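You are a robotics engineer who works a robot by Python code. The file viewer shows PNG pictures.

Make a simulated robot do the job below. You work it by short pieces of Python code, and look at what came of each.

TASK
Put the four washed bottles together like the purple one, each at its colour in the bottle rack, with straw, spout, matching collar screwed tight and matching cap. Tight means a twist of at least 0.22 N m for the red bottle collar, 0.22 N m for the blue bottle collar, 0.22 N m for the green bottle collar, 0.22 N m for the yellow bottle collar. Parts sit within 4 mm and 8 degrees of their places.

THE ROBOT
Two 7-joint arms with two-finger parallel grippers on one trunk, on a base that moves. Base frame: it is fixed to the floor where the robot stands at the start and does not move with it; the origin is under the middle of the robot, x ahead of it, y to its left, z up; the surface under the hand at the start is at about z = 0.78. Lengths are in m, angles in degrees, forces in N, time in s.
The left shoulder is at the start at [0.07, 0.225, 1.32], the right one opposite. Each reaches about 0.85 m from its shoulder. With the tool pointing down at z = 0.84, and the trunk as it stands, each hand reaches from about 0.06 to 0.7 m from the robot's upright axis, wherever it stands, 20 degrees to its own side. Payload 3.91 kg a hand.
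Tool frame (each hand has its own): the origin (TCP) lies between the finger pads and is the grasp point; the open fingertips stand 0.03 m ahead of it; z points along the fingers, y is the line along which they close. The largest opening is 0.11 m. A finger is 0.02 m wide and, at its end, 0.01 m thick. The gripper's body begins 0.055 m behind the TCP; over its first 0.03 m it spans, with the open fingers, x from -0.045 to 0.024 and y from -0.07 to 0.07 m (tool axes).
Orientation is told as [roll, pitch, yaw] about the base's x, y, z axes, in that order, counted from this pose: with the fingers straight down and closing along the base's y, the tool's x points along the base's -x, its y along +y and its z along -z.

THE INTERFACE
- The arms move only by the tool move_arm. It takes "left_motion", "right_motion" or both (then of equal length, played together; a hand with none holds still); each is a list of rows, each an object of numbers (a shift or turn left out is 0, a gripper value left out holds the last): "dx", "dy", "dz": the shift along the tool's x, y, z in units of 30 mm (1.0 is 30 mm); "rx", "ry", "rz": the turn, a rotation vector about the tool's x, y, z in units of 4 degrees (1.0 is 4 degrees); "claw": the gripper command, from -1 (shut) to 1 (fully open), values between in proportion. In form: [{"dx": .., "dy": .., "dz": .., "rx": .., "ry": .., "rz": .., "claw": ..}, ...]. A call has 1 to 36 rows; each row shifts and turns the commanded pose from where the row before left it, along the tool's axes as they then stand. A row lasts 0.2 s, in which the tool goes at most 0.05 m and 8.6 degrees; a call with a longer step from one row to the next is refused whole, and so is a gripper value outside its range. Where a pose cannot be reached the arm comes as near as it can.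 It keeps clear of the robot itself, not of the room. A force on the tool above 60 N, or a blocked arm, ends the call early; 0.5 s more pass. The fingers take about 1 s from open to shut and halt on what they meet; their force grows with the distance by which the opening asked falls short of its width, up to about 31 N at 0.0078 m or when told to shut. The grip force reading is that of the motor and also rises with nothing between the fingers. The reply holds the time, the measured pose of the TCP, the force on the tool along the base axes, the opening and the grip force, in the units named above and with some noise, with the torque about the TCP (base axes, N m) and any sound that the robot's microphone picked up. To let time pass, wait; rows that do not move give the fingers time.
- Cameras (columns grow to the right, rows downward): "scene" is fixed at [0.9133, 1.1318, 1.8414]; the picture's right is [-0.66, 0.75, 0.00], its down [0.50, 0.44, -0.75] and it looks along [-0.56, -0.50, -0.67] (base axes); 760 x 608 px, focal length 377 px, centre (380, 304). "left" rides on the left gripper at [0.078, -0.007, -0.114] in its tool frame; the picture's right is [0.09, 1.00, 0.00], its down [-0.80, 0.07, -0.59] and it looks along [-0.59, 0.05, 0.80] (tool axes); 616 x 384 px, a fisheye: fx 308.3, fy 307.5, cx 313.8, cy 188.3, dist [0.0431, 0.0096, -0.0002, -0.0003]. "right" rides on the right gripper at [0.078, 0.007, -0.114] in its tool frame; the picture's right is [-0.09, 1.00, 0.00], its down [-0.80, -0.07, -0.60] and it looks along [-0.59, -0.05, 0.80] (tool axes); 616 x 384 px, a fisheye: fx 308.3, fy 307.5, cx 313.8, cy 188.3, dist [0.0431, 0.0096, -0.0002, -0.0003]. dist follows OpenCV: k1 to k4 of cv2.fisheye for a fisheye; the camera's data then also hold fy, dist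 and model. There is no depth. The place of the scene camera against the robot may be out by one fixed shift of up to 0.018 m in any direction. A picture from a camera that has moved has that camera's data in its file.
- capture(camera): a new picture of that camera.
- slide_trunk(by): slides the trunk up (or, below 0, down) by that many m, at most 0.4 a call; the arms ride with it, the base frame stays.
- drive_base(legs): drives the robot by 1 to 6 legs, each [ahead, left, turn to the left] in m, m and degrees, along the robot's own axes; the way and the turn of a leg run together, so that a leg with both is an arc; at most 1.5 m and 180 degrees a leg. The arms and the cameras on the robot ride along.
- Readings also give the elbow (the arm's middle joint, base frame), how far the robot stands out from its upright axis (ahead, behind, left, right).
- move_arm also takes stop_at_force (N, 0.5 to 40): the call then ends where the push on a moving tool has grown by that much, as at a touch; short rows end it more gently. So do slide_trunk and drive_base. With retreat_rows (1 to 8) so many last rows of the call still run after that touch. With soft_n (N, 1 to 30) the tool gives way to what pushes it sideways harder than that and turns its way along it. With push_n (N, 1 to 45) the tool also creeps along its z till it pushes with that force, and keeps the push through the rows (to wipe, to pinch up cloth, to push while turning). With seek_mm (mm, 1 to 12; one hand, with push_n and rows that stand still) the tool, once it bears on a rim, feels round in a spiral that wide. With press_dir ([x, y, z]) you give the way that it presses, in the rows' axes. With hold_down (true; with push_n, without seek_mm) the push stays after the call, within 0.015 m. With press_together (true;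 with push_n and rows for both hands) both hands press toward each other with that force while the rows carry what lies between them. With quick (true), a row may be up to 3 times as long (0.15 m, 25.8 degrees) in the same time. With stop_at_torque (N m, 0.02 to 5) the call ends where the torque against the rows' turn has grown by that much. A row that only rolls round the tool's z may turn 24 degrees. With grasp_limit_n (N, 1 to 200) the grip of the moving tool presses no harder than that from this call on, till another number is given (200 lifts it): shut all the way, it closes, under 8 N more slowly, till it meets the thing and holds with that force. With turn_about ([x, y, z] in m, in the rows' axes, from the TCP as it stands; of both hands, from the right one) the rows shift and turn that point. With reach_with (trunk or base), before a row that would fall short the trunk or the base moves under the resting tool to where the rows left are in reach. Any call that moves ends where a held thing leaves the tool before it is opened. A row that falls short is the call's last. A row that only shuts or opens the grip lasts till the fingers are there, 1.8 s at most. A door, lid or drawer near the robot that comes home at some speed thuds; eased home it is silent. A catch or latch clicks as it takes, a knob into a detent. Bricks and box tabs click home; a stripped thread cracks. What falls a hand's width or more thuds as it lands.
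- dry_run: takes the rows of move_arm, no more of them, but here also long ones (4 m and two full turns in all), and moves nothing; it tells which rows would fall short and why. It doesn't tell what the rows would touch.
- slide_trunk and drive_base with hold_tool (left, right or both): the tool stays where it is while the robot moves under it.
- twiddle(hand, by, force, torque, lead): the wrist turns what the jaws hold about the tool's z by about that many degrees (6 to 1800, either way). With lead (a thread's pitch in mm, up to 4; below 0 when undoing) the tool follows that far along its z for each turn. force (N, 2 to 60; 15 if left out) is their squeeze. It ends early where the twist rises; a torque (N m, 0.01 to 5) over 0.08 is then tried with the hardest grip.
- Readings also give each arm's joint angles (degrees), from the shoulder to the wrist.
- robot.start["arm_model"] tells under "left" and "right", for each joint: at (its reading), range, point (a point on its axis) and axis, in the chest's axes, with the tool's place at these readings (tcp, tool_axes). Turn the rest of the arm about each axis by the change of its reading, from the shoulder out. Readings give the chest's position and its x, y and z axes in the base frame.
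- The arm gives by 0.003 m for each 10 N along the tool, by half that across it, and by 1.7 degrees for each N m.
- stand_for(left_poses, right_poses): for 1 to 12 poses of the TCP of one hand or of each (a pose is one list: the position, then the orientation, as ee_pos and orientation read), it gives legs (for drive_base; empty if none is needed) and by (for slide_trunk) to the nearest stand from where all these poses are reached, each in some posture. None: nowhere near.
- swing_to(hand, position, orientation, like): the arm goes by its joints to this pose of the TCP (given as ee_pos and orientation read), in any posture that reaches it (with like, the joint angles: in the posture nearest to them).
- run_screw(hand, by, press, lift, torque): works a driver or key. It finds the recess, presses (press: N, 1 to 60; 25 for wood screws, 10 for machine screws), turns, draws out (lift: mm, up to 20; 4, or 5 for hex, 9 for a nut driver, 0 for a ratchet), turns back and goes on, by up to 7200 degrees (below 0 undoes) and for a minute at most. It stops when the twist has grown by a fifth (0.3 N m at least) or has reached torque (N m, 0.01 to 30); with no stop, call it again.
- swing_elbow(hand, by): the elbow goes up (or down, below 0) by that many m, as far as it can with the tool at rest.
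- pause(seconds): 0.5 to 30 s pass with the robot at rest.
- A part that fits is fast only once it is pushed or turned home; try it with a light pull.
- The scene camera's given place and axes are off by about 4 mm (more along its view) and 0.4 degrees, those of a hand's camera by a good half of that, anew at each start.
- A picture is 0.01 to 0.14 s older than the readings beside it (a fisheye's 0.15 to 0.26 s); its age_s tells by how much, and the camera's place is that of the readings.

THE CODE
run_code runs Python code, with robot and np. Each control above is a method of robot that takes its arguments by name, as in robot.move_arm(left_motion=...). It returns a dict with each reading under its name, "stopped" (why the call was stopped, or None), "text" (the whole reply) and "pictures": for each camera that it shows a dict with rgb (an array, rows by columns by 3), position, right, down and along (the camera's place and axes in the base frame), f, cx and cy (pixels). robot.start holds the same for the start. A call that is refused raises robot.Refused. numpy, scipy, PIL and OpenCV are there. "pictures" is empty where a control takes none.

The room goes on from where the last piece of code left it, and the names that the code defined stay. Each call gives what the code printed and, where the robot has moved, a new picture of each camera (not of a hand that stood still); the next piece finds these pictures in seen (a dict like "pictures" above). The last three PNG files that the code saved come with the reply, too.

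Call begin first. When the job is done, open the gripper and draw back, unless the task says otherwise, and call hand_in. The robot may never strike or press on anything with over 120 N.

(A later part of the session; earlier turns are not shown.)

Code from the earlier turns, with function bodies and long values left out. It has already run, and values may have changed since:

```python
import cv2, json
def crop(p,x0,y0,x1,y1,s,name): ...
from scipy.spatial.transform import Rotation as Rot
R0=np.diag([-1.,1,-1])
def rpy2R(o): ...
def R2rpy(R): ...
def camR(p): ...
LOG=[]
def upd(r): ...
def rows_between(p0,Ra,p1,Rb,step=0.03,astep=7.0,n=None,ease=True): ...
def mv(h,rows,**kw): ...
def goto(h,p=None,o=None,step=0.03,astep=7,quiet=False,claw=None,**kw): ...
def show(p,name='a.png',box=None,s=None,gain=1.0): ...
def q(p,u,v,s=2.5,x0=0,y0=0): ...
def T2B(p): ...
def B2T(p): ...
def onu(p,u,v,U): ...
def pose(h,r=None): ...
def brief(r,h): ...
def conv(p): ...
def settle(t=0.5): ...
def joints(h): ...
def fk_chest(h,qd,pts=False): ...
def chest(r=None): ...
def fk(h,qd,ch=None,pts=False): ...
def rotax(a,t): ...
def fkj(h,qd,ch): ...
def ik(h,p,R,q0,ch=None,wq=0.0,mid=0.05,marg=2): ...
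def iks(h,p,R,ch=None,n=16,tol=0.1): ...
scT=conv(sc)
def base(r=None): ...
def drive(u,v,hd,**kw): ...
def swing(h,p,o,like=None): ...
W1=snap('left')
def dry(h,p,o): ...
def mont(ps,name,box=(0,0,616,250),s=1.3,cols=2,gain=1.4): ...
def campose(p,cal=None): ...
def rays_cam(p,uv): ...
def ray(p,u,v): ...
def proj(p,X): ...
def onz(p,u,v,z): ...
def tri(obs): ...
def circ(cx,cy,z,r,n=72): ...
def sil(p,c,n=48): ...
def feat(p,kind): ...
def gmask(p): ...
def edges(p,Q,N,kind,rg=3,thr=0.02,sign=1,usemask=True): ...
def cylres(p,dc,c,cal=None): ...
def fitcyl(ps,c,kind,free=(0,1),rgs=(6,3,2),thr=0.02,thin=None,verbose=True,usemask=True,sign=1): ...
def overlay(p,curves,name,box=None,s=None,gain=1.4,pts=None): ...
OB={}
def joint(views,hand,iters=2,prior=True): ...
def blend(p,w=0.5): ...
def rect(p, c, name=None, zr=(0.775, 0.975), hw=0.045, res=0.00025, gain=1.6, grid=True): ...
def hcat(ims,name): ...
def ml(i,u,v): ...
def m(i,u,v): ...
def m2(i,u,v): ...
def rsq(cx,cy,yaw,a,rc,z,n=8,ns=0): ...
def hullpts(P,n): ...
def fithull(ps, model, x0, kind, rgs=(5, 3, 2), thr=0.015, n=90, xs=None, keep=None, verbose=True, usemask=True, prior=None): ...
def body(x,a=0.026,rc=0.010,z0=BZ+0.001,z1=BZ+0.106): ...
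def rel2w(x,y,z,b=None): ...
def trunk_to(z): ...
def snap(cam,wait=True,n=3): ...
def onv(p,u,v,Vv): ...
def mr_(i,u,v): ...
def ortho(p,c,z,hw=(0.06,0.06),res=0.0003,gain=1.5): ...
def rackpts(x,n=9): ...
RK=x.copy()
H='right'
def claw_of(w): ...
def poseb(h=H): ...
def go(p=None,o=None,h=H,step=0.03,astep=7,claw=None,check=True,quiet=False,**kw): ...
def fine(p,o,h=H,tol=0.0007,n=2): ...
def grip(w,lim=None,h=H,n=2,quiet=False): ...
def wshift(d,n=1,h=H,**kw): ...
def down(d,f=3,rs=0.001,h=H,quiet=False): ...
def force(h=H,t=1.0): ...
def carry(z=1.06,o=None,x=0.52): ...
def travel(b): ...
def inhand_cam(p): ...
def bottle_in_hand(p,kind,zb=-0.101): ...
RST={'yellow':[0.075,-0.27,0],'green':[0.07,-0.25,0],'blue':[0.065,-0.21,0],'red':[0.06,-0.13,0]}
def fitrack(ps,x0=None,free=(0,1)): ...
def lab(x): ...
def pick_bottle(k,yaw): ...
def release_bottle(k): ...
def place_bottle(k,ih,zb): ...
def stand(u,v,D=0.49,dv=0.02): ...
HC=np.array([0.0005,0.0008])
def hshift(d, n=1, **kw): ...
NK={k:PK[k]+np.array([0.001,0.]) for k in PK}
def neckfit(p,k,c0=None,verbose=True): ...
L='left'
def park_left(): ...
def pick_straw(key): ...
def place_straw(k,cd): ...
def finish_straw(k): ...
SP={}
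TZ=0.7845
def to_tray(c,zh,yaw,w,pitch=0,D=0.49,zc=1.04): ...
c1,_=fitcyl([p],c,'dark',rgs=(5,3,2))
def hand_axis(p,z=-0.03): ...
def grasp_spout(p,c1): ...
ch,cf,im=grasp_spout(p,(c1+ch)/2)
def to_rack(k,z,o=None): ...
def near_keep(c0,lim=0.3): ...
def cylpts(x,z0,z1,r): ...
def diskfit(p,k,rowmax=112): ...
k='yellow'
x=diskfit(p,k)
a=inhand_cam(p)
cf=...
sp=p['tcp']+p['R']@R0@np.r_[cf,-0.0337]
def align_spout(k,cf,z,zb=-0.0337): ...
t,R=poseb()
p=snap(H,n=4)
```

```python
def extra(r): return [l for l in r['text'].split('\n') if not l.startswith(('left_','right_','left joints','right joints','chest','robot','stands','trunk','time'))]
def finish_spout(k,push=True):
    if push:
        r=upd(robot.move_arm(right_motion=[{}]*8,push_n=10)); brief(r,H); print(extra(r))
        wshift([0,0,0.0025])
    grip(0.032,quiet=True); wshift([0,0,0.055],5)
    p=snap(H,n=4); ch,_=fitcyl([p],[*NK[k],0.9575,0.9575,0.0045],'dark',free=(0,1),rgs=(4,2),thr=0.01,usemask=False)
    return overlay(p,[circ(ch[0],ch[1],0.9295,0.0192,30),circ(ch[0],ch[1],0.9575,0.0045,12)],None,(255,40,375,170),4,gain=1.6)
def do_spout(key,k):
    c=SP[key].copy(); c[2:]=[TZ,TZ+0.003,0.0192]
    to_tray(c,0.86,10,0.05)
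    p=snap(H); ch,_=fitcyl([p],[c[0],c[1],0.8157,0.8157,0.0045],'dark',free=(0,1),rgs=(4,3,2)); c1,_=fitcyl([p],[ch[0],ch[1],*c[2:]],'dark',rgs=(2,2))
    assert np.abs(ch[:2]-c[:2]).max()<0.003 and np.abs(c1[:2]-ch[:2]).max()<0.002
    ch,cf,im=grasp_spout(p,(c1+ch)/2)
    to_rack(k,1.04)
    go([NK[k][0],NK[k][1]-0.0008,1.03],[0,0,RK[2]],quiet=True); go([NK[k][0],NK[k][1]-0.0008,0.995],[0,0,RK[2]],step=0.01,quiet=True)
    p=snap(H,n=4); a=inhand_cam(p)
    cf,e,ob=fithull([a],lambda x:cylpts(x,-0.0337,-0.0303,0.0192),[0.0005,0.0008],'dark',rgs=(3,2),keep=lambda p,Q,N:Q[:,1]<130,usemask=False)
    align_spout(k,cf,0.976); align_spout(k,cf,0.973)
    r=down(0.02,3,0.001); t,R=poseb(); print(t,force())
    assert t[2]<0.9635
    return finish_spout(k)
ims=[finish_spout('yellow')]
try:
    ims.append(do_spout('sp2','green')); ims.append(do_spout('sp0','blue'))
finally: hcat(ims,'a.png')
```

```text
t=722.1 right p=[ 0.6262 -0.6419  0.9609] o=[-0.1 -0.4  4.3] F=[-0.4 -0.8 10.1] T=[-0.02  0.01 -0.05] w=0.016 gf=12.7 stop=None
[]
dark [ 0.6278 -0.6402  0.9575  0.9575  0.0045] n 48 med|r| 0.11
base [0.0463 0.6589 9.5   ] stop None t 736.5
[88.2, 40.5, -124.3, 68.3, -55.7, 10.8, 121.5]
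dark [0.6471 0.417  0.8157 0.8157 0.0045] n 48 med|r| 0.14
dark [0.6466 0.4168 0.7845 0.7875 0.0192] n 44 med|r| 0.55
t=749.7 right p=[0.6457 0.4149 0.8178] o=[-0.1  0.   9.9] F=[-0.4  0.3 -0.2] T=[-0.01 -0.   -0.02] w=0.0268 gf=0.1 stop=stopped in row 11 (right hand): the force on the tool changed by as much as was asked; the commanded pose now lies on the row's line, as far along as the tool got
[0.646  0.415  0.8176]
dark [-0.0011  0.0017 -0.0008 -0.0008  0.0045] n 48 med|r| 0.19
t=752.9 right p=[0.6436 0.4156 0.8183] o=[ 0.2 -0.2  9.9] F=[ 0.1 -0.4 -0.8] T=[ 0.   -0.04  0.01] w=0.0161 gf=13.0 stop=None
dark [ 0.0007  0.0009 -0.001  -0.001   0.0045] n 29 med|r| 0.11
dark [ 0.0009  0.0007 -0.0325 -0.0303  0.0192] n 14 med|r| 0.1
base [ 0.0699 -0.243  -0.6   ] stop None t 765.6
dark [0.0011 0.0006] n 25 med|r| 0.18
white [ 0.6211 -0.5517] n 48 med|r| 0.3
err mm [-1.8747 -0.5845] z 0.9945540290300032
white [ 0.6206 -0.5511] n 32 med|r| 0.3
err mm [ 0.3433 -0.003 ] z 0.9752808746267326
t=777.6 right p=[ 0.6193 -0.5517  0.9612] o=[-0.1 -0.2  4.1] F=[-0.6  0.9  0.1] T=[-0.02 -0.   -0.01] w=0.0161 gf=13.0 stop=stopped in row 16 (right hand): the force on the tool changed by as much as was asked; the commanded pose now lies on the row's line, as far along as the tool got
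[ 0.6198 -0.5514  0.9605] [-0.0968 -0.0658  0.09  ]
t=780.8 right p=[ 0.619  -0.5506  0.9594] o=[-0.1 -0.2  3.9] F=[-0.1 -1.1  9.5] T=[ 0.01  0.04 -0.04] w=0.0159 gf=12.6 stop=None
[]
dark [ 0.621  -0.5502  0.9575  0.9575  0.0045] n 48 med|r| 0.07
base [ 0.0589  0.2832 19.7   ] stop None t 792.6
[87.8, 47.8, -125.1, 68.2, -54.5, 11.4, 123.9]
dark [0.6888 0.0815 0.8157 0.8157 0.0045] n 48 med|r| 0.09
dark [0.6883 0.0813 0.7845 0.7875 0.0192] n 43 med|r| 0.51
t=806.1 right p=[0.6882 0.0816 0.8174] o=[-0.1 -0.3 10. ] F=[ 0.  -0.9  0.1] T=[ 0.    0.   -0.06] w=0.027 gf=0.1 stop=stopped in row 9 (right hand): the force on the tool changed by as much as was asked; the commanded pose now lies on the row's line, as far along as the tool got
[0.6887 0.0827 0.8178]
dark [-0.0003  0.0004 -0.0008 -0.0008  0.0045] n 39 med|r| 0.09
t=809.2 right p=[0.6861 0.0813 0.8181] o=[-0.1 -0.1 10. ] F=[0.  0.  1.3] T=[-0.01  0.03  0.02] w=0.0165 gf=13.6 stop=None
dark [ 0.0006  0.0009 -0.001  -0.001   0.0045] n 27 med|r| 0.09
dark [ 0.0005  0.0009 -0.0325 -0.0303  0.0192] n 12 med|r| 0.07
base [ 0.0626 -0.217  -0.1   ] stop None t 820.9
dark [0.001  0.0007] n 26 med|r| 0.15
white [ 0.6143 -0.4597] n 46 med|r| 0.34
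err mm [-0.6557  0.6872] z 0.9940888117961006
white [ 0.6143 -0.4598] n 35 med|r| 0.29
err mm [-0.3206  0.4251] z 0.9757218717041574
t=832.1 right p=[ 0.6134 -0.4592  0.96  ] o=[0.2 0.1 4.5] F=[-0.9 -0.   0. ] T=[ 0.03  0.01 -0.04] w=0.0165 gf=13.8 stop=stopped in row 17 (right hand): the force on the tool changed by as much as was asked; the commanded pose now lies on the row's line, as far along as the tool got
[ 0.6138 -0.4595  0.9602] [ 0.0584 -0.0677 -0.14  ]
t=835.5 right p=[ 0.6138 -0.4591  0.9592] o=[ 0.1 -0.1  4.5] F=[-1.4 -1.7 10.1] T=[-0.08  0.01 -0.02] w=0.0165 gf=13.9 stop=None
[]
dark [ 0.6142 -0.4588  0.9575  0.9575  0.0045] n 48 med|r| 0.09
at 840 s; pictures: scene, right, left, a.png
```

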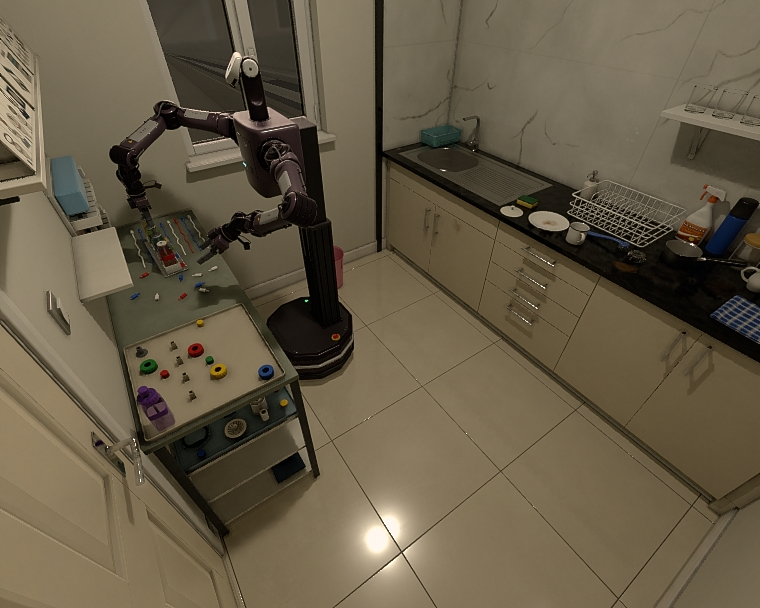

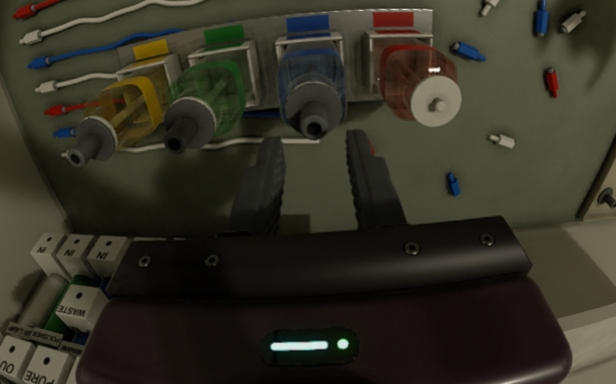

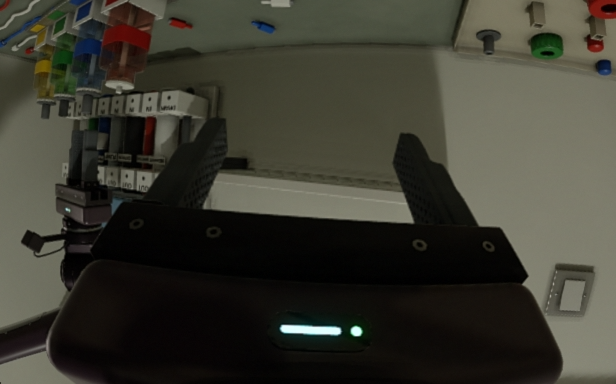

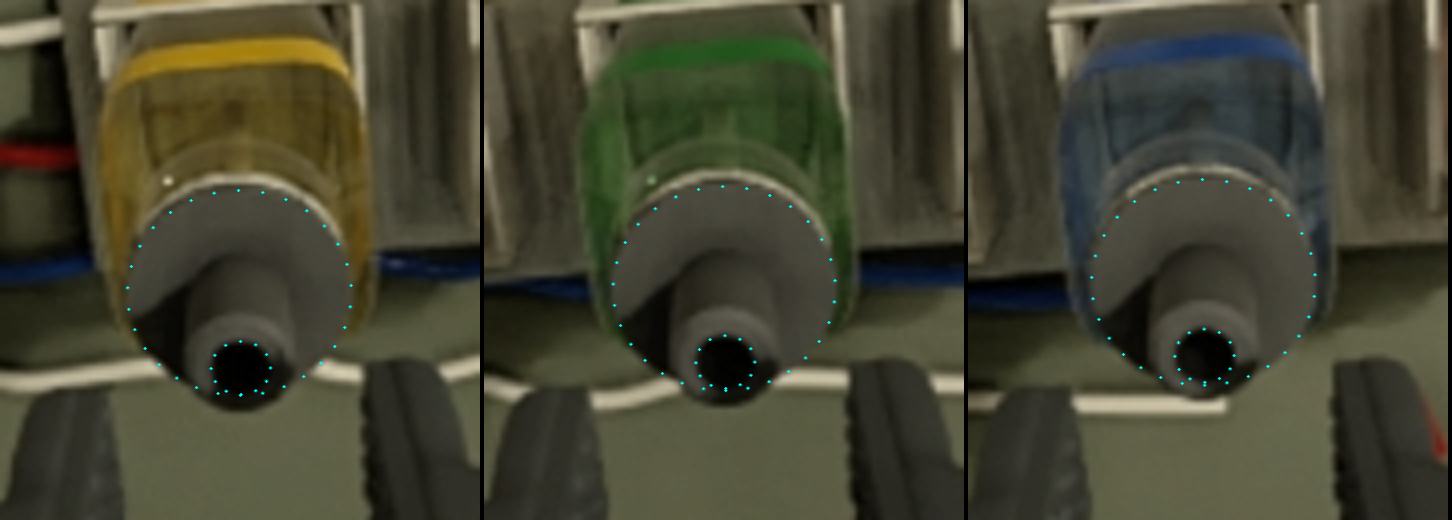

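```python
print('shelf',tri([q(W1,382,46),(scT,133,283)]),tri([q(W1,452,48),(scT,81,301)]))
go([0.57,-0.36,1.03],[0,0,0],quiet=True)
go([0.53,0.02,1.06],[0,-80,-80],h=L); print(joints(L),joints(H))
pl=snap(L,n=3); t,R=poseb()
im=rect(pl,t,zr=(t[2]-0.05,t[2]+0.35),hw=0.2,res=0.0005,gain=2.5,grid=False)
for dx in (-0.1,-0.05,0,0.05,0.1):
    xx=int((0.2+dx)/0.0005)
    for zz in np.arange(0,0.35,0.05): cv2.circle(im,(xx,int((0.35-zz)/0.0005)),2,(0,255,255),-1)
hcat([im],'a.png'); print(t)
```

```text
shelf (array([0.7357, 0.0615, 1.0595]), [array([-2.,  3.]), array([0.4, 2. ])]) (array([0.8863, 0.0574, 1.0531]), [array([-1.5,  2. ]), array([0.5, 1.8])])
t=845.2 left p=[0.5282 0.0194 1.0598] o=[  2.  -80.1 -82.4] F=[0.4 0.5 0. ] T=[ 0.01 -0.03  0.02] w=0.09 gf=0.1 stop=None
[79.0, 80.0, -111.6, 99.7, 0.7, 57.3, 59.1] [106.4, 30.6, -114.7, 94.8, -72.8, 12.2, 152.9]
[ 0.5696 -0.3586  1.029 ]
at 846 s; pictures: scene, right, left, a.png
```

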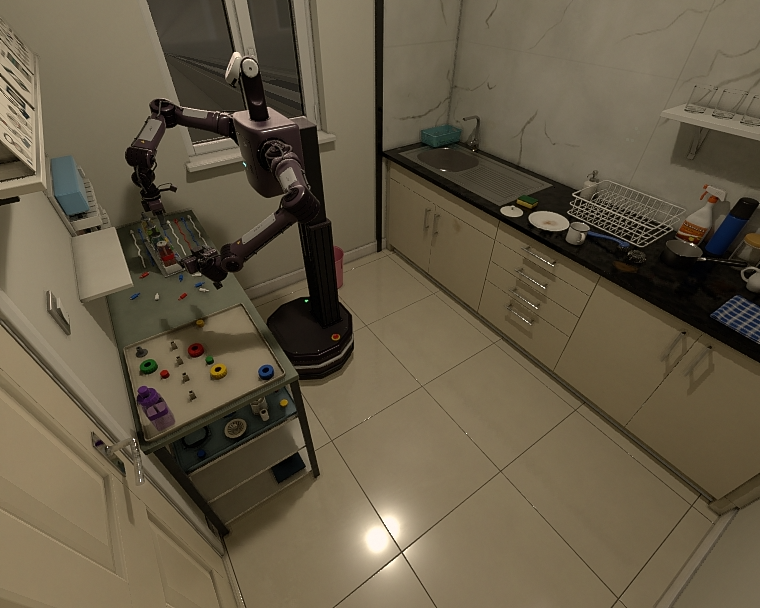

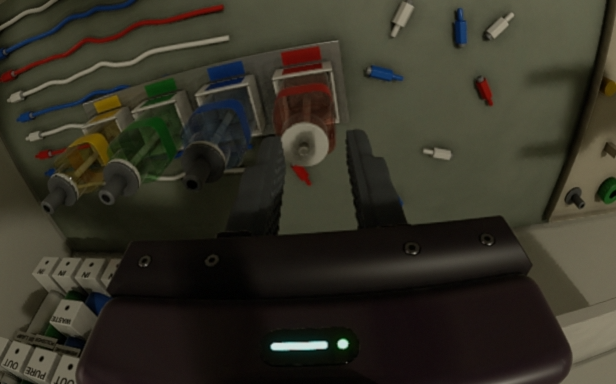

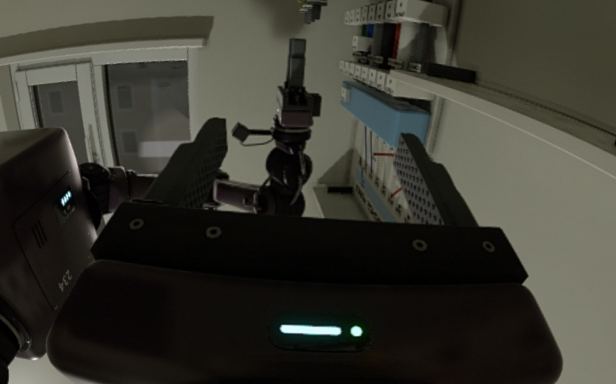

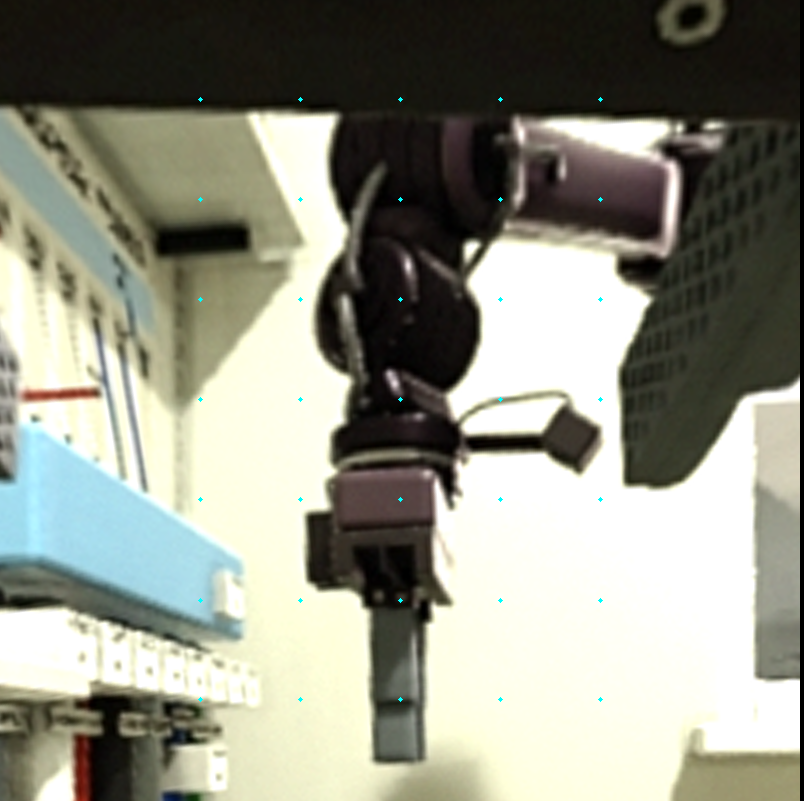

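```python
park_left()
Xc=np.array([0.7357,0.0615,1.0595]); ims=[];ids=[]
for p in LOG:
    if p.get('hand') is None: continue
    o,M=campose(p); c=M@(Xc-o)
    if c[2]<0: continue
    u=proj(p,Xc)
    if 25<u[0]<590 and 25<u[1]<359 and gmask(p)[int(u[1]),int(u[0])]==0: ids.append((p['id'],p['hand'],o.round(2),u.round(0)))
for i in ids: print(i)
```

```text
left [67.0, 76.4, -118.5, 138.9, 25.2, -42.4, 62.7]
Traceback (most recent call last):
  File "code60", line 9, in <module>
    if 25<u[0]<590 and 25<u[1]<359 and gmask(p)[int(u[1]),int(u[0])]==0: ids.append((p['id'],p['hand'],o.round(2),u.round(0)))
                                       ~~~~~^^^
  File "code16", line 59, in gmask
    w=p['w']/2
      ~^^^^^
KeyError: 'w'
at 850 s; pictures: scene, left
```

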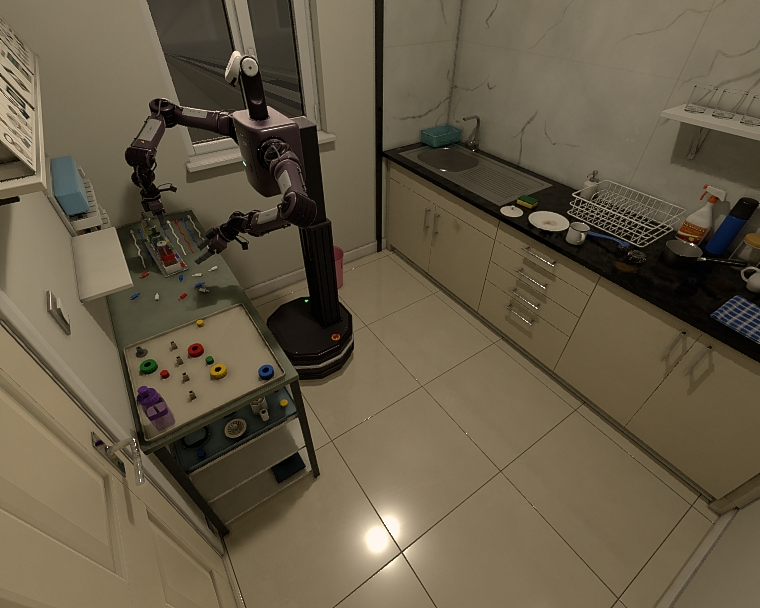

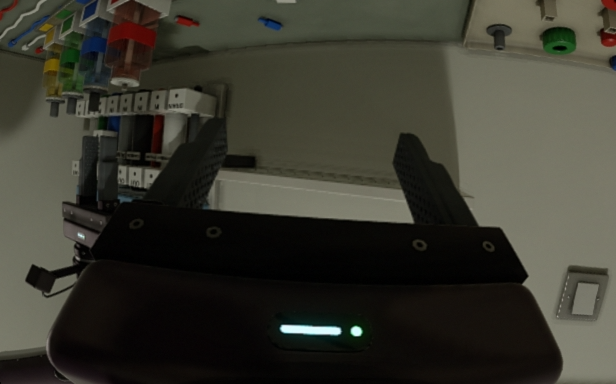

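```python
ids=[]
for p in LOG[2:]:
    if p.get('hand') is None: continue
    o,M=campose(p); c=M@(Xc-o)
    if c[2]<0: continue
    u=proj(p,Xc)
    if 15<u[0]<600 and 15<u[1]<369 and gmask(p)[int(u[1]),int(u[0])]==0: ids.append(p['id']); print(p['id'],p['hand'],o.round(2),u.round(0))
def shelfline(u0=0.7357,v0=0.06,z=1.057):
    return np.r_[np.linspace([u0,v0,z],[0.886,v0,z],12),np.linspace([u0,v0,z],[u0,v0-0.15,z],12)]
ims=[]
for i in ids[:8]:
    p=LOG[i]; u=proj(p,Xc); x0=int(np.clip(u[0]-60,0,496)); y0=int(np.clip(u[1]-60,0,264))
    im=overlay(p,[shelfline()],None,(x0,y0,x0+120,y0+120),3.2,gain=1.6); cv2.putText(im,f'{i} {x0},{y0}',(4,14),0,0.5,(255,255,0),1); ims.append(im)
hcat(ims[:4],'a.png')
if len(ims)>4: hcat(ims[4:],'b.png')
```

```text
6 left [0.17 0.35 1.09] [151.  21.]
9 right [0.48 0.23 1.18] [ 60. 293.]
13 right [0.57 0.09 1.16] [ 22. 181.]
14 right [0.67 0.02 1.15] [118. 114.]
16 right [0.63 0.23 1.19] [ 23. 192.]
17 right [0.54 0.2  1.18] [ 68. 258.]
22 right [0.53 0.31 1.18] [ 48. 177.]
23 right [ 0.59 -0.05  1.09] [ 97. 248.]
at 850 s; pictures: a.png, b.png
```

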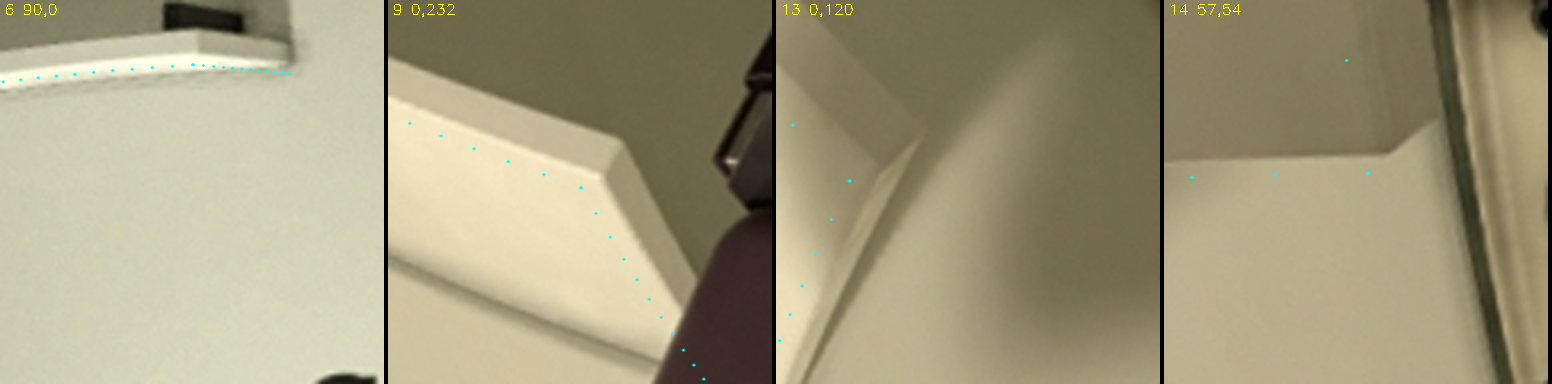

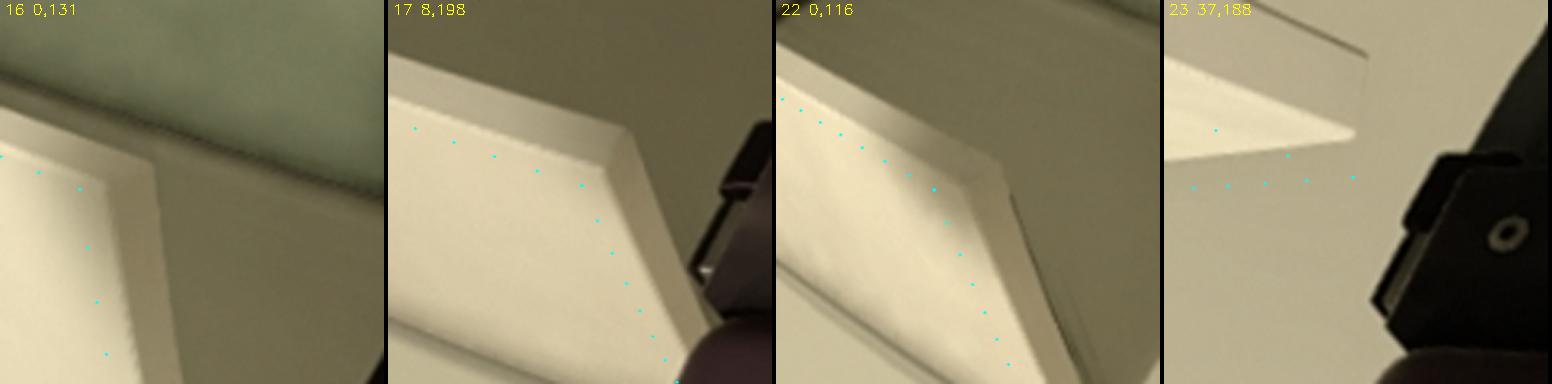

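```python
X,e=tri([q(LOG[9],213,176,3.2,0,232),q(LOG[16],106,181,3.2,0,131),q(LOG[17],216,166,3.2,8,198),q(LOG[23],191,133,3.2,37,188),q(LOG[14],226,153,3.2,57,54)]); print(X,e)
BOXES={'shelf':([0.73,-0.43,1.0],[0.9,0.068,1.06]),'wall':([0.885,-1,0],[1,2,3]),'switch':([0.87,0.27,1.14],[0.9,0.37,1.235]),'purple':([0.77,0.41,0.78],[0.835,0.475,0.96]),'hishelf':([0.69,-0.9,1.5],[0.9,0.6,1.9]),'purifier':([0.775,-0.85,0.87],[0.9,-0.41,1.25]),'sidewall':([-1,-1,0],[1,-0.885,3])}
def clear(qd,ch=None,w=0.05,h=H):
    p,R,J,P=fkj(h,qd,ch or chest())
    pts=[(x,0.06) for x in np.linspace(P[1],P[3],8)]+[(x,0.05) for x in np.linspace(P[3],P[4],10)]+[(x,0.047) for x in np.linspace(P[4],P[6],5)]
    G=[[x,y,z] for x in(-0.033,0.026) for y in np.linspace(-0.07,0.07,5) for z in(-0.055,-0.085,-0.115)]+[[-0.046,y,z] for y in(-0.03,0.03) for z in(-0.055,-0.09)]+[[x,y,z] for x in(-.013,.013) for y in(-w/2-.016,w/2+.016) for z in(0.03,0,-0.05)]
    pts+=[(p+R@np.array(g),0.0) for g in G]+[(p+R@np.array([0.085,0,-0.128]),0.022)]
    X=np.array([a for a,b in pts]);rr=np.array([b for a,b in pts]); out={}
    for k,(lo,hi) in BOXES.items():
        d=np.linalg.norm(np.maximum(np.maximum(np.array(lo)-X,X-np.array(hi)),0),axis=1)-rr; out[k]=round(float(d.min()),3)
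    return {k:v for k,v in out.items() if v<0.1}
def chest_at(b,z): return (np.array([b[0]+0.005,b[1],z]),Rot.from_euler('z',b[2],degrees=True).as_matrix())
c=SP['sp1']; o=[0,-25,-45]; R=rpy2R(o)
for b in ([0.075,0.42,40],[0.075,0.48,40],[0.075,0.42,50]):
    print(b); qd=np.array([95,60,-120,75,-55,0,140.])
    for G in ([0.66,0.26,0.95],[0.72,0.20,0.87],[c[0],c[1],0.855],[c[0],c[1],0.806]):
        qd,e=ik(H,np.array(G)-0.02*R[:,2],R,qd,chest_at(b,1.25),wq=0.0005); print('  ',qd.round(0),round(e,2),clear(qd,chest_at(b,1.25),0.04))
```

```text
[0.7377 0.061  1.0492] [array([-1. , -1.6]), array([1.1, 1.2]), array([-0.4,  0.6]), array([0.7, 0.4]), array([-0.9,  0.9])]
[0.075, 0.42, 40]
   [ 132.  117. -131.  122.  -82.  -40.  170.] 6.5 {}
   [ 132.  104. -145.  102.  -71.  -35.  170.] 2.15 {}
   [  88.   87. -116.   72.  -56.  -16.  162.] 0.0 {'shelf': 0.009, 'wall': 0.022}
   [ 62.  82. -96.  67. -50. -15. 162.] 0.0 {'shelf': 0.041, 'wall': 0.022}
[0.075, 0.48, 40]
   [ 114.  117. -115.  120.  -82.  -34.  170.] 4.25 {}
   [ 115.  103. -132.   98.  -70.  -33.  170.] 0.0 {}
   [  83.   90. -112.   67.  -52.  -12.  154.] 0.0 {'shelf': 0.009, 'wall': 0.022}
   [ 58.  85. -97.  62. -45.  -9. 157.] 0.0 {'shelf': 0.042, 'wall': 0.022}
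[0.075, 0.42, 50]
   [ 113.  130. -112.  126.  -82.  -37.  170.] 5.42 {}
   [ 128.  120. -132.  102.  -82.  -44.  170.] 0.05 {}
   [ 106.  106. -126.   74.  -58.  -21.  153.] 0.0 {'shelf': 0.009, 'wall': 0.022}
   [  76.   96. -119.   71.  -43.  -10.  165.] 0.0 {'shelf': 0.042, 'wall': 0.022}
at 850 s; pictures: none, as the robot has not moved
```

```python
FAR={'sp1':([*SP['sp1'][:2],0.806],[0,-30,-40],0.04),'col_green':([*OB['col_green'][:2],0.800],[0,-20,-15],0.07),'cap_blue':([*OB['cap_blue'][:2],0.797],[0,-25,0],0.045),'cap_red':([*OB['cap_red'][:2],0.797],[0,-10,0],0.045)}
for k,(G0,o,w) in FAR.items():
  R=rpy2R(o)
  for b in ([0.075,0.15,-30],[0.075,0.05,-30],):
    print(k,b); qd=np.array([60,30,-70,80,-40,-20,60.])
    for G in ([0.60,0.25,0.95],[G0[0]-0.05,G0[1]+0.03,0.87],[G0[0],G0[1],0.85],G0):
        qd,e=ik(L,np.array(G)-0.02*R[:,2],R,qd,chest_at(b,1.22),wq=0.0005); print('  ',qd.round(0),round(e,2),clear(qd,chest_at(b,1.22),w,L))
```

```text
sp1 [0.075, 0.15, -30]
   [ 61. 104. -71. 135. -51. -12. 109.] 0.0 {}
   [ 65.  62. -76.  90. -51. -17.  98.] 0.0 {'shelf': 0.044, 'wall': 0.082}
   [ 66.  51. -76.  72. -50. -15.  91.] 0.0 {'shelf': 0.017, 'wall': 0.032}
   [ 61.  48. -75.  67. -45. -15.  86.] 0.0 {'shelf': 0.055, 'wall': 0.032}
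sp1 [0.075, 0.05, -30]
   [ 66. 121. -82. 132. -43.   0.  92.] 0.0 {}
   [ 64.  77. -80.  94. -46.  -9.  92.] 0.0 {'shelf': 0.044, 'wall': 0.082}
   [ 64.  65. -78.  78. -47.  -7.  87.] 0.0 {'shelf': 0.017, 'wall': 0.032}
   [ 58.  62. -76.  74. -42.  -7.  84.] 0.0 {'shelf': 0.053, 'wall': 0.032}
col_green [0.075, 0.15, -30]
   [ 71.  86. -71. 131. -81. -17. 148.] 0.0 {}
   [ 72.  67. -81.  91. -65. -19. 124.] 0.0 {'shelf': 0.091}
   [ 73.  56. -84.  73. -62. -17. 118.] 0.0 {'shelf': 0.062, 'wall': 0.053}
   [ 66.  53. -81.  69. -56. -18. 114.] 0.0 {'shelf': 0.087, 'wall': 0.053}
col_green [0.075, 0.05, -30]
   [ 57. 110. -65. 132. -63.  -8. 129.] 0.0 {}
   [ 59.  80. -70.  93. -61. -14. 113.] 0.0 {'shelf': 0.091}
   [ 64.  69. -74.  77. -61. -14. 108.] 0.0 {'shelf': 0.062, 'wall': 0.053}
   [ 58.  66. -75.  73. -54. -14. 105.] 0.0 {'shelf': 0.087, 'wall': 0.053}
cap_blue [0.075, 0.15, -30]
   [ 107.   82. -110.  134.  -82.  -25.  170.] 0.18 {}
   [  84.   79. -100.   87.  -54.  -15.  125.] 0.0 {'wall': 0.072, 'purple': 0.0}
   [ 75.  67. -90.  71. -54. -14. 121.] 0.0 {'wall': 0.022, 'switch': 0.088, 'purple': 0.015}
   [ 63.  63. -82.  65. -48. -16. 116.] 0.0 {'wall': 0.022, 'purple': 0.015}
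cap_blue [0.075, 0.05, -30]
   [ 56. 109. -65. 136. -65. -19. 148.] 0.0 {}
   [ 51.  88. -67.  82. -51.  -9. 112.] 0.0 {'wall': 0.072, 'purple': 0.0}
   [ 55.  75. -66.  67. -53. -11. 106.] 0.0 {'wall': 0.022, 'switch': 0.093, 'purple': 0.015}
   [ 49.  71. -66.  61. -47. -11. 104.] 0.0 {'wall': 0.022, 'purple': 0.015}
cap_red [0.075, 0.15, -30]
   [ 121.   76. -122.  123.  -82.   -5.  165.] 0.0 {}
   [  97.   71. -112.   94.  -68.   -7.  142.] 0.0 {'purple': 0.066}
   [  88.   60. -105.   77.  -67.   -5.  137.] 0.0 {'wall': 0.089, 'purple': 0.084}
   [ 76.  58. -97.  72. -63.  -8. 134.] 0.0 {'wall': 0.089, 'purple': 0.084}
cap_red [0.075, 0.05, -30]
   [ 37. 102. -41. 125. -76.  -2. 148.] 0.0 {}
   [ 42.  84. -51.  91. -73. -11. 124.] 0.0 {'purple': 0.066}
   [ 61.  72. -69.  76. -73. -12. 120.] 0.0 {'wall': 0.089, 'switch': 0.098, 'purple': 0.084}
   [ 59.  69. -75.  72. -64. -10. 119.] 0.0 {'wall': 0.089, 'purple': 0.084}
at 850 s; pictures: none, as the robot has not moved
```

```python
G0=np.array([*SP['sp1'][:2],0.806]); o=[0,-30,-35]; R=rpy2R(o); b=[0.075,0.50,30]
qd=np.array([85,50,-110,75,-55,0,140.])
for G,oo in (([0.66,0.24,0.95],[0,-10,0]),(G0-0.10*R[:,2],o),(G0-0.05*R[:,2],o),(G0,o),(G0+[0,0,0.02],o)):
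    RR=rpy2R(oo); qd,e=ik(H,np.array(G)-0.02*RR[:,2],RR,qd,chest_at(b,1.25),wq=0.0005); print('  ',np.round(G,3),qd.round(0),round(e,2),clear(qd,chest_at(b,1.25),0.04))
carry(z=1.04); travel(b); go([0.66,0.25,1.0],[0,-5,5],claw=claw_of(0.04)); trunk_to(1.25)
go([0.69,0.22,0.92],[0,-20,-15]); print(joints(H),clear(joints(H)))
r=go(G0-0.12*R[:,2],o,step=0.015,stop_at_force=8); print(joints(H),clear(joints(H)))
p=snap(H); ch,_=fitcyl([p],[G0[0],G0[1],0.8157,0.8157,0.0045],'dark',free=(0,1),rgs=(4,3,2),thr=0.01); c1,_=fitcyl([p],[ch[0],ch[1],TZ,TZ+.003,0.0192],'dark',rgs=(2,2))
overlay(p,[circ(c1[0],c1[1],c1[3],0.0192,30),circ(c1[0],c1[1],0.8157,0.0045,12)],'a.png',(215,30,415,180),5,gain=1.8)
```

```text
[0.66 0.24 0.95] [ 74.  97. -79. 107. -77.  -6. 129.] 0.0 {}
   [0.774 0.13  0.893] [ 61.  90. -81.  85. -55. -24. 147.] 0.0 {'shelf': 0.024, 'wall': 0.078}
   [0.794 0.115 0.849] [ 51.  84. -76.  75. -47. -22. 143.] 0.0 {'shelf': 0.023, 'wall': 0.057}
   [0.814 0.101 0.806] [ 41.  76. -68.  61. -42. -20. 136.] 0.0 {'shelf': 0.037, 'wall': 0.037}
   [0.814 0.101 0.826] [ 37.  78. -59.  64. -46. -22. 134.] 0.0 {'shelf': 0.034, 'wall': 0.037}
base [ 0.0784  0.4913 29.4   ] stop None t 857.4
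t=861.1 right p=[0.6605 0.2494 0.9983] o=[-0.1 -5.   4.9] F=[ 0.9 -0.2 -0.3] T=[-0.02 -0.01  0.  ] w=0.0405 gf=0.0 stop=None
t=864.3 right p=[0.6909 0.2189 0.9209] o=[  0.  -19.9 -14.8] F=[-0.   0.4  0.5] T=[-0.   -0.03  0.01] w=0.0405 gf=0.1 stop=None
[112.1, 96.6, -124.3, 105.2, -65.8, -21.4, 139.9] {'shelf': 0.094}
t=869.8 right p=[0.7645 0.1356 0.9113] o=[ -0.  -30.2 -35.3] F=[-0.1  0.1 -0.5] T=[-0.   -0.02  0.  ] w=0.0405 gf=0.2 stop=None
[105.8, 89.2, -124.9, 87.6, -56.0, -25.7, 149.6] {'shelf': 0.026, 'wall': 0.077}
dark [0.8143 0.1007 0.8157 0.8157 0.0045] n 45 med|r| 0.28
dark [0.8133 0.1016 0.7845 0.7875 0.0192] n 40 med|r| 0.43
at 870 s; pictures: scene, right, left, a.png
```

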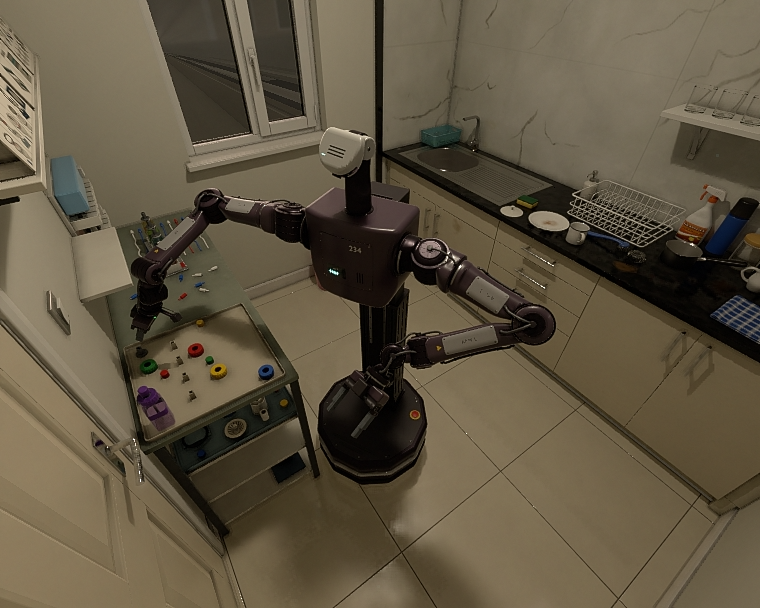

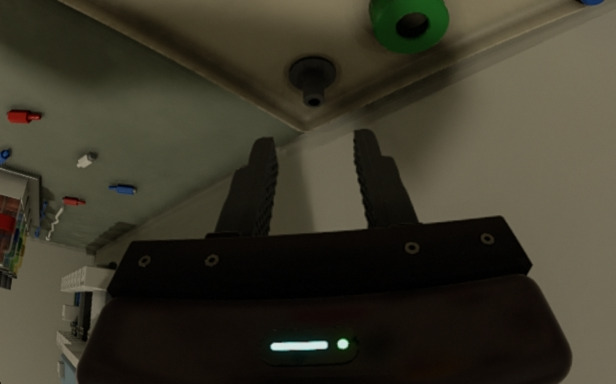

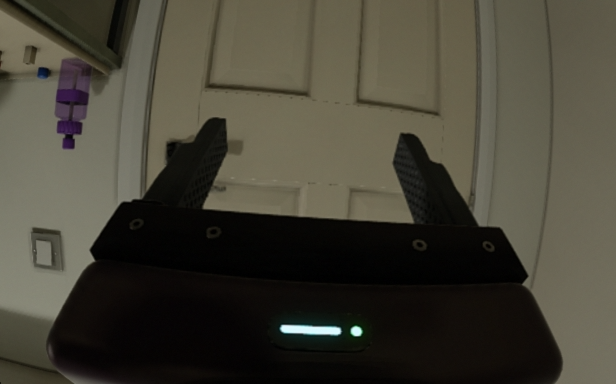

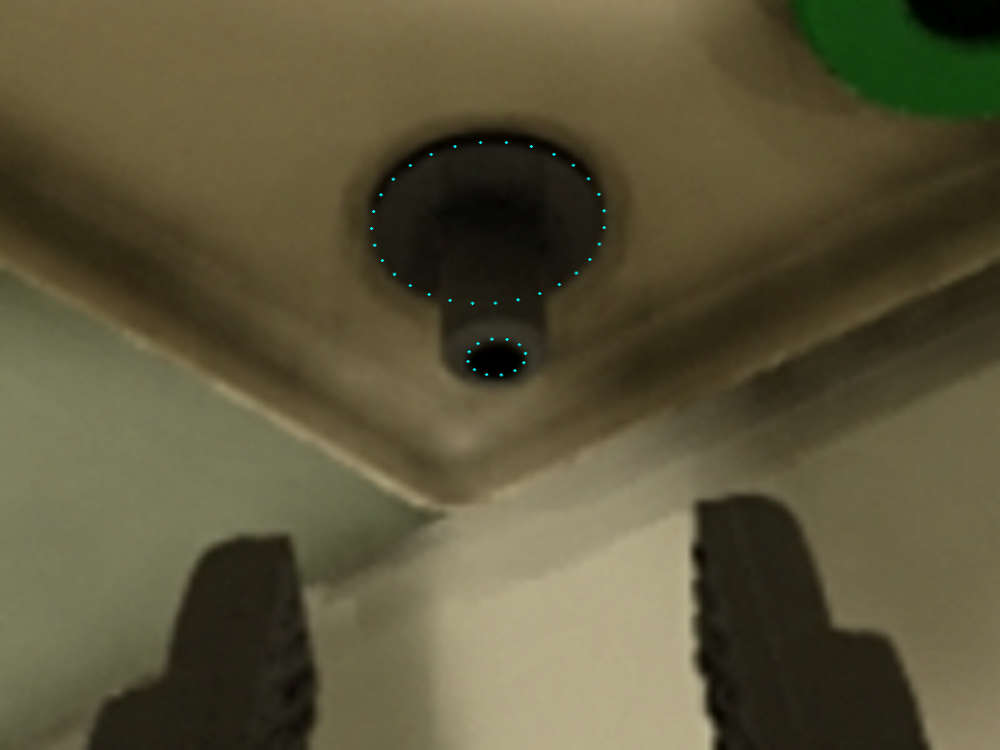

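```python
G0=np.array([0.8138,0.1011,0.806])
def tcp_for(G,R,s=0.02): return np.array(G)-s*R[:,2]-R@R0@np.r_[HC,0]
r=go(tcp_for(G0,R,0.05),o,step=0.01,stop_at_force=5); assert not r['stopped']
r=go(tcp_for(G0,R),o,step=0.004,stop_at_force=4); assert not r['stopped']
print(clear(joints(H)))
t0,Rg=poseb()
r=grip(0,15); assert 0.013<r['right_grip_width']<0.018
wshift(np.array([0,0,0.006])-0.01*R[:,2],3); r=wshift(-0.09*R[:,2],8,stop_at_force=8); assert not r['stopped']
go([0.69,0.21,0.92],[0,-30,-10],step=0.02)
drive(-0.09,0.40,0,turn_first=False)
p=snap(H); print(p['tcp'],R2rpy(p['R']),joints(H))
```

```text
t=874.1 right p=[0.7954 0.1148 0.8509] o=[ -0.  -30.2 -35.3] F=[-1.  -0.8  0.6] T=[0.02 0.03 0.  ] w=0.0405 gf=0.1 stop=None
t=876.8 right p=[0.8058 0.1045 0.8242] o=[  0.  -29.7 -34.7] F=[-0.4 -0.2 -0.5] T=[ 0.02 -0.01 -0.02] w=0.0405 gf=0.2 stop=None
{'shelf': 0.038, 'wall': 0.037}
t=879.3 right p=[0.8055 0.1045 0.8245] o=[  0.2 -29.8 -34.9] F=[0.2 0.3 1.4] T=[-0.02 -0.   -0.01] w=0.0162 gf=14.0 stop=None
t=886.6 right p=[0.6908 0.2105 0.9211] o=[ -0.3 -30.   -9.8] F=[ 0.3 -0.1  0.6] T=[ 0.02 -0.   -0.01] w=0.0162 gf=13.5 stop=None
base [-0.0849  0.4029 -0.6   ] stop None t 889.5
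[ 0.303  -0.1463  0.9198] [ -0.0053 -30.0514 -39.8596] [93.0, 103.1, -110.2, 112.1, -51.4, -28.2, 130.3]
at 890 s; pictures: scene, right, left
```

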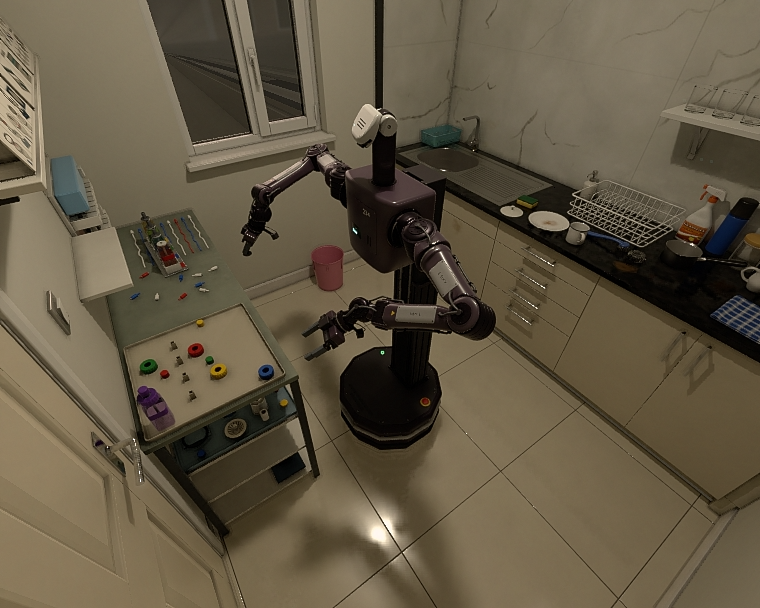

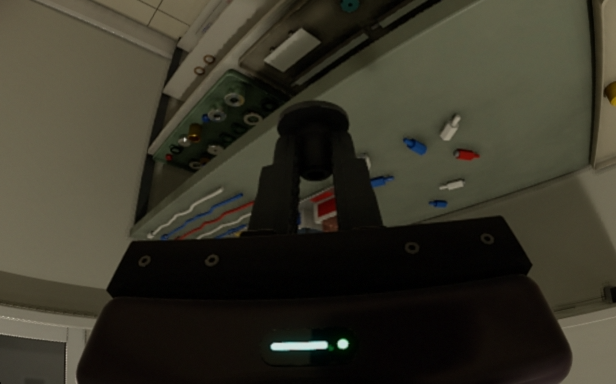

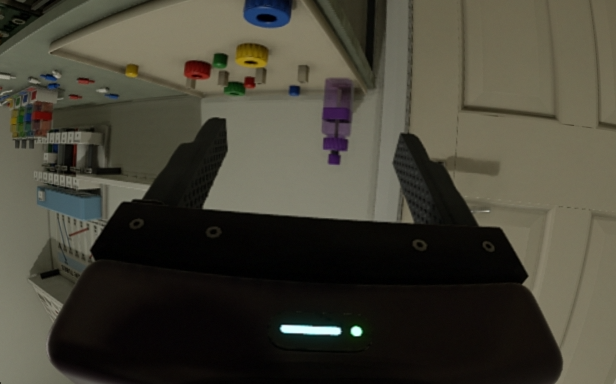

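```python
def set_down(c,pitch,t0z,w,yaw=0):
    o=[0,pitch,yaw]; R=rpy2R(o); tp=tcp_for([c[0],c[1],0.8],R)
    go([tp[0],tp[1],0.92],o,quiet=True); print(joints(H))
    r=go([tp[0],tp[1],t0z+0.008],o,step=0.012,stop_at_force=5); assert not r['stopped']; settle()
    r=down(0.014,2.5,0.001); assert r['stopped']
    grip(w); wshift([0,0,0.05],4)
set_down([0.55,0.16],-30,t0[2],0.04)
SP['sp1']=np.array([0.55,0.16,TZ,TZ+.003,0.0192])
go([0.55,0.16,0.87],[0,0,10],claw=claw_of(0.05)); print(joints(H))
p=snap(H); c=SP['sp1']; ch,_=fitcyl([p],[c[0],c[1],0.8157,0.8157,0.0045],'dark',free=(0,1),rgs=(5,3,2)); c1,_=fitcyl([p],[ch[0],ch[1],*c[2:]],'dark',rgs=(2,2))
overlay(p,[circ(c1[0],c1[1],c1[3],0.0192,30),circ(c1[0],c1[1],0.8157,0.0045,12)],'a.png',(245,50,385,180),4,gain=1.5)
```

```text
[91.4, 45.3, -108.6, 88.6, -49.2, -18.6, 129.2]
t=899.1 right p=[0.5403 0.1613 0.8279] o=[ -0.  -29.8  -0. ] F=[ 0.2 -0.7 -0.9] T=[-0.01 -0.04 -0.01] w=0.0162 gf=13.6 stop=None
t=901.8 right p=[0.5396 0.1592 0.8239] o=[ -0.3 -29.9   0. ] F=[ 0.9 -0.5  0.6] T=[-0.01 -0.04  0.01] w=0.0162 gf=13.9 stop=stopped in row 9 (right hand): the force on the tool changed by as much as was asked; the commanded pose now lies on the row's line, as far along as the tool got
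t=903.0 right p=[0.5413 0.1598 0.8232] o=[ -0.3 -29.7   0.1] F=[ 0.1 -0.5  0.6] T=[-0.02  0.03  0.04] w=0.0403 gf=0.0 stop=None
t=907.0 right p=[0.5498 0.1602 0.8698] o=[ 0.1 -0.2  9.9] F=[ 0.1 -0.6 -0.7] T=[ 0.02  0.04 -0.01] w=0.0503 gf=0.1 stop=None
[87.5, 16.0, -116.4, 39.7, -69.6, 18.9, 107.1]
dark [0.5512 0.1605 0.8157 0.8157 0.0045] n 48 med|r| 0.09
dark [0.5506 0.1607 0.7845 0.7875 0.0192] n 37 med|r| 0.22
at 907 s; pictures: scene, right, a.png
```

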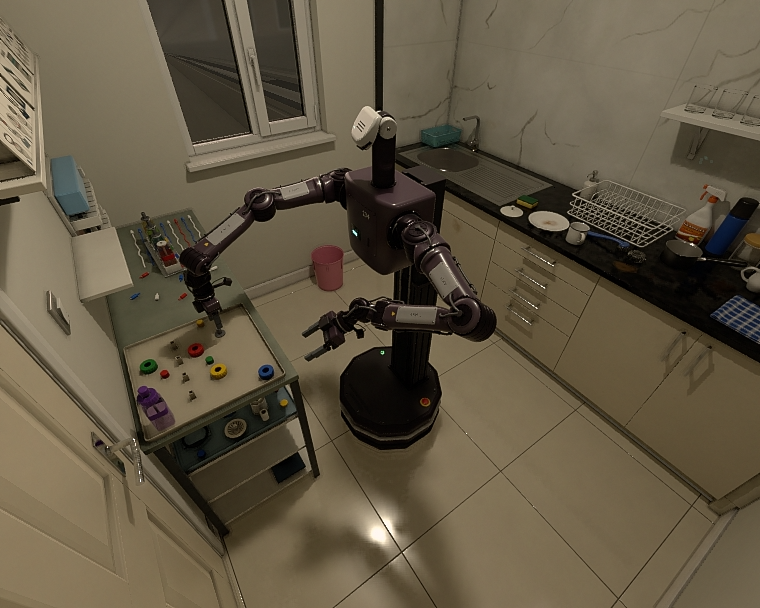

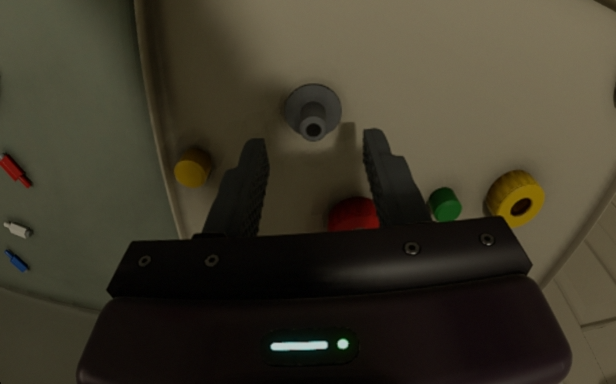

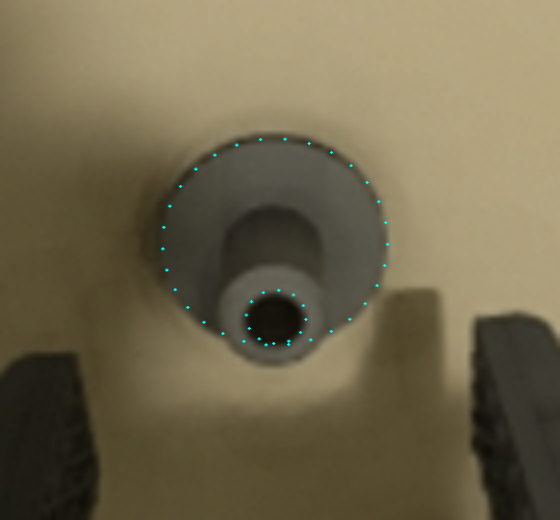

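```python
go([0.50,0.16,0.88],[0,0,10],quiet=True); drive(-0.02,0.40,0); go([0.551,0.1605,0.86],[0,0,10],quiet=True); print(joints(H))
p=snap(H); ch,_=fitcyl([p],ch,'dark',free=(0,1),rgs=(5,3,2)); c1,_=fitcyl([p],[ch[0],ch[1],*c[2:]],'dark',rgs=(2,2))
ch,cf,im=grasp_spout(p,(c1+ch)/2)
trunk_to(1.30); k='red'
to_rack(k,1.04)
go([NK[k][0],NK[k][1]-0.0008,1.03],[0,0,RK[2]],quiet=True); go([NK[k][0],NK[k][1]-0.0008,0.995],[0,0,RK[2]],step=0.01,quiet=True)
p=snap(H,n=4); a=inhand_cam(p)
cf,e,ob=fithull([a],lambda x:cylpts(x,-0.0337,-0.0303,0.0192),[0.0005,0.0008],'dark',rgs=(3,2),keep=lambda p,Q,N:Q[:,1]<130,usemask=False)
align_spout(k,cf,0.976); align_spout(k,cf,0.973)
r=down(0.02,3,0.001); t,R=poseb(); print(t,force())
assert t[2]<0.9635
hcat([im,finish_spout(k)],'a.png')
```

```text
base [-0.0231  0.399  -0.8   ] stop None t 910.7
[87.1, 30.5, -110.6, 66.4, -68.3, 6.3, 116.9]
dark [0.5504 0.1606 0.8157 0.8157 0.0045] n 48 med|r| 0.08
dark [0.5498 0.1607 0.7845 0.7875 0.0192] n 37 med|r| 0.3
t=921.6 right p=[0.5493 0.1602 0.8176] o=[-0.1  0.2 10.1] F=[-0.1 -0.2 -0.1] T=[ 0.03 -0.   -0.01] w=0.0271 gf=0.2 stop=stopped in row 12 (right hand): the force on the tool changed by as much as was asked; the commanded pose now lies on the row's line, as far along as the tool got
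[0.5493 0.1607 0.8178]
dark [ 0.0011 -0.0005 -0.0008 -0.0008  0.0045] n 33 med|r| 0.12
t=924.7 right p=[0.5513 0.1607 0.8191] o=[-0.1  0.  10. ] F=[ 0.3 -0.   0.4] T=[-0.    0.01  0.03] w=0.0162 gf=15.2 stop=None
dark [ 0.0001  0.0009 -0.001  -0.001   0.0045] n 26 med|r| 0.1
dark [ 0.      0.001  -0.0325 -0.0303  0.0192] n 13 med|r| 0.11
base [ 0.0639 -0.1242 -0.2   ] stop None t 935.9
dark [0.0004 0.0007] n 27 med|r| 0.12
white [ 0.6073 -0.3702] n 48 med|r| 0.3
err mm [-0.61    1.8094] z 0.995056914478351
white [ 0.6068 -0.3708] n 35 med|r| 0.28
err mm [0.4674 0.1661] z 0.9766023318087232
t=946.5 right p=[ 0.607  -0.3707  0.9603] o=[-0.2 -0.2  4.6] F=[ 0.1  0.4 -0.4] T=[-0.02  0.01  0.02] w=0.0161 gf=14.8 stop=stopped in row 15 (right hand): the force on the tool changed by as much as was asked; the commanded pose now lies on the row's line, as far along as the tool got
[ 0.6066 -0.3711  0.9607] [-0.1188 -0.0197 -0.35  ]
t=949.7 right p=[ 0.6063 -0.3708  0.96  ] o=[-0.2 -0.3  4.6] F=[-1.4 -1.4 11.2] T=[0.02 0.09 0.02] w=0.0161 gf=15.2 stop=None
[]
dark [ 0.6079 -0.3705  0.9575  0.9575  0.0045] n 48 med|r| 0.13
at 954 s; pictures: scene, right, left, a.png
```

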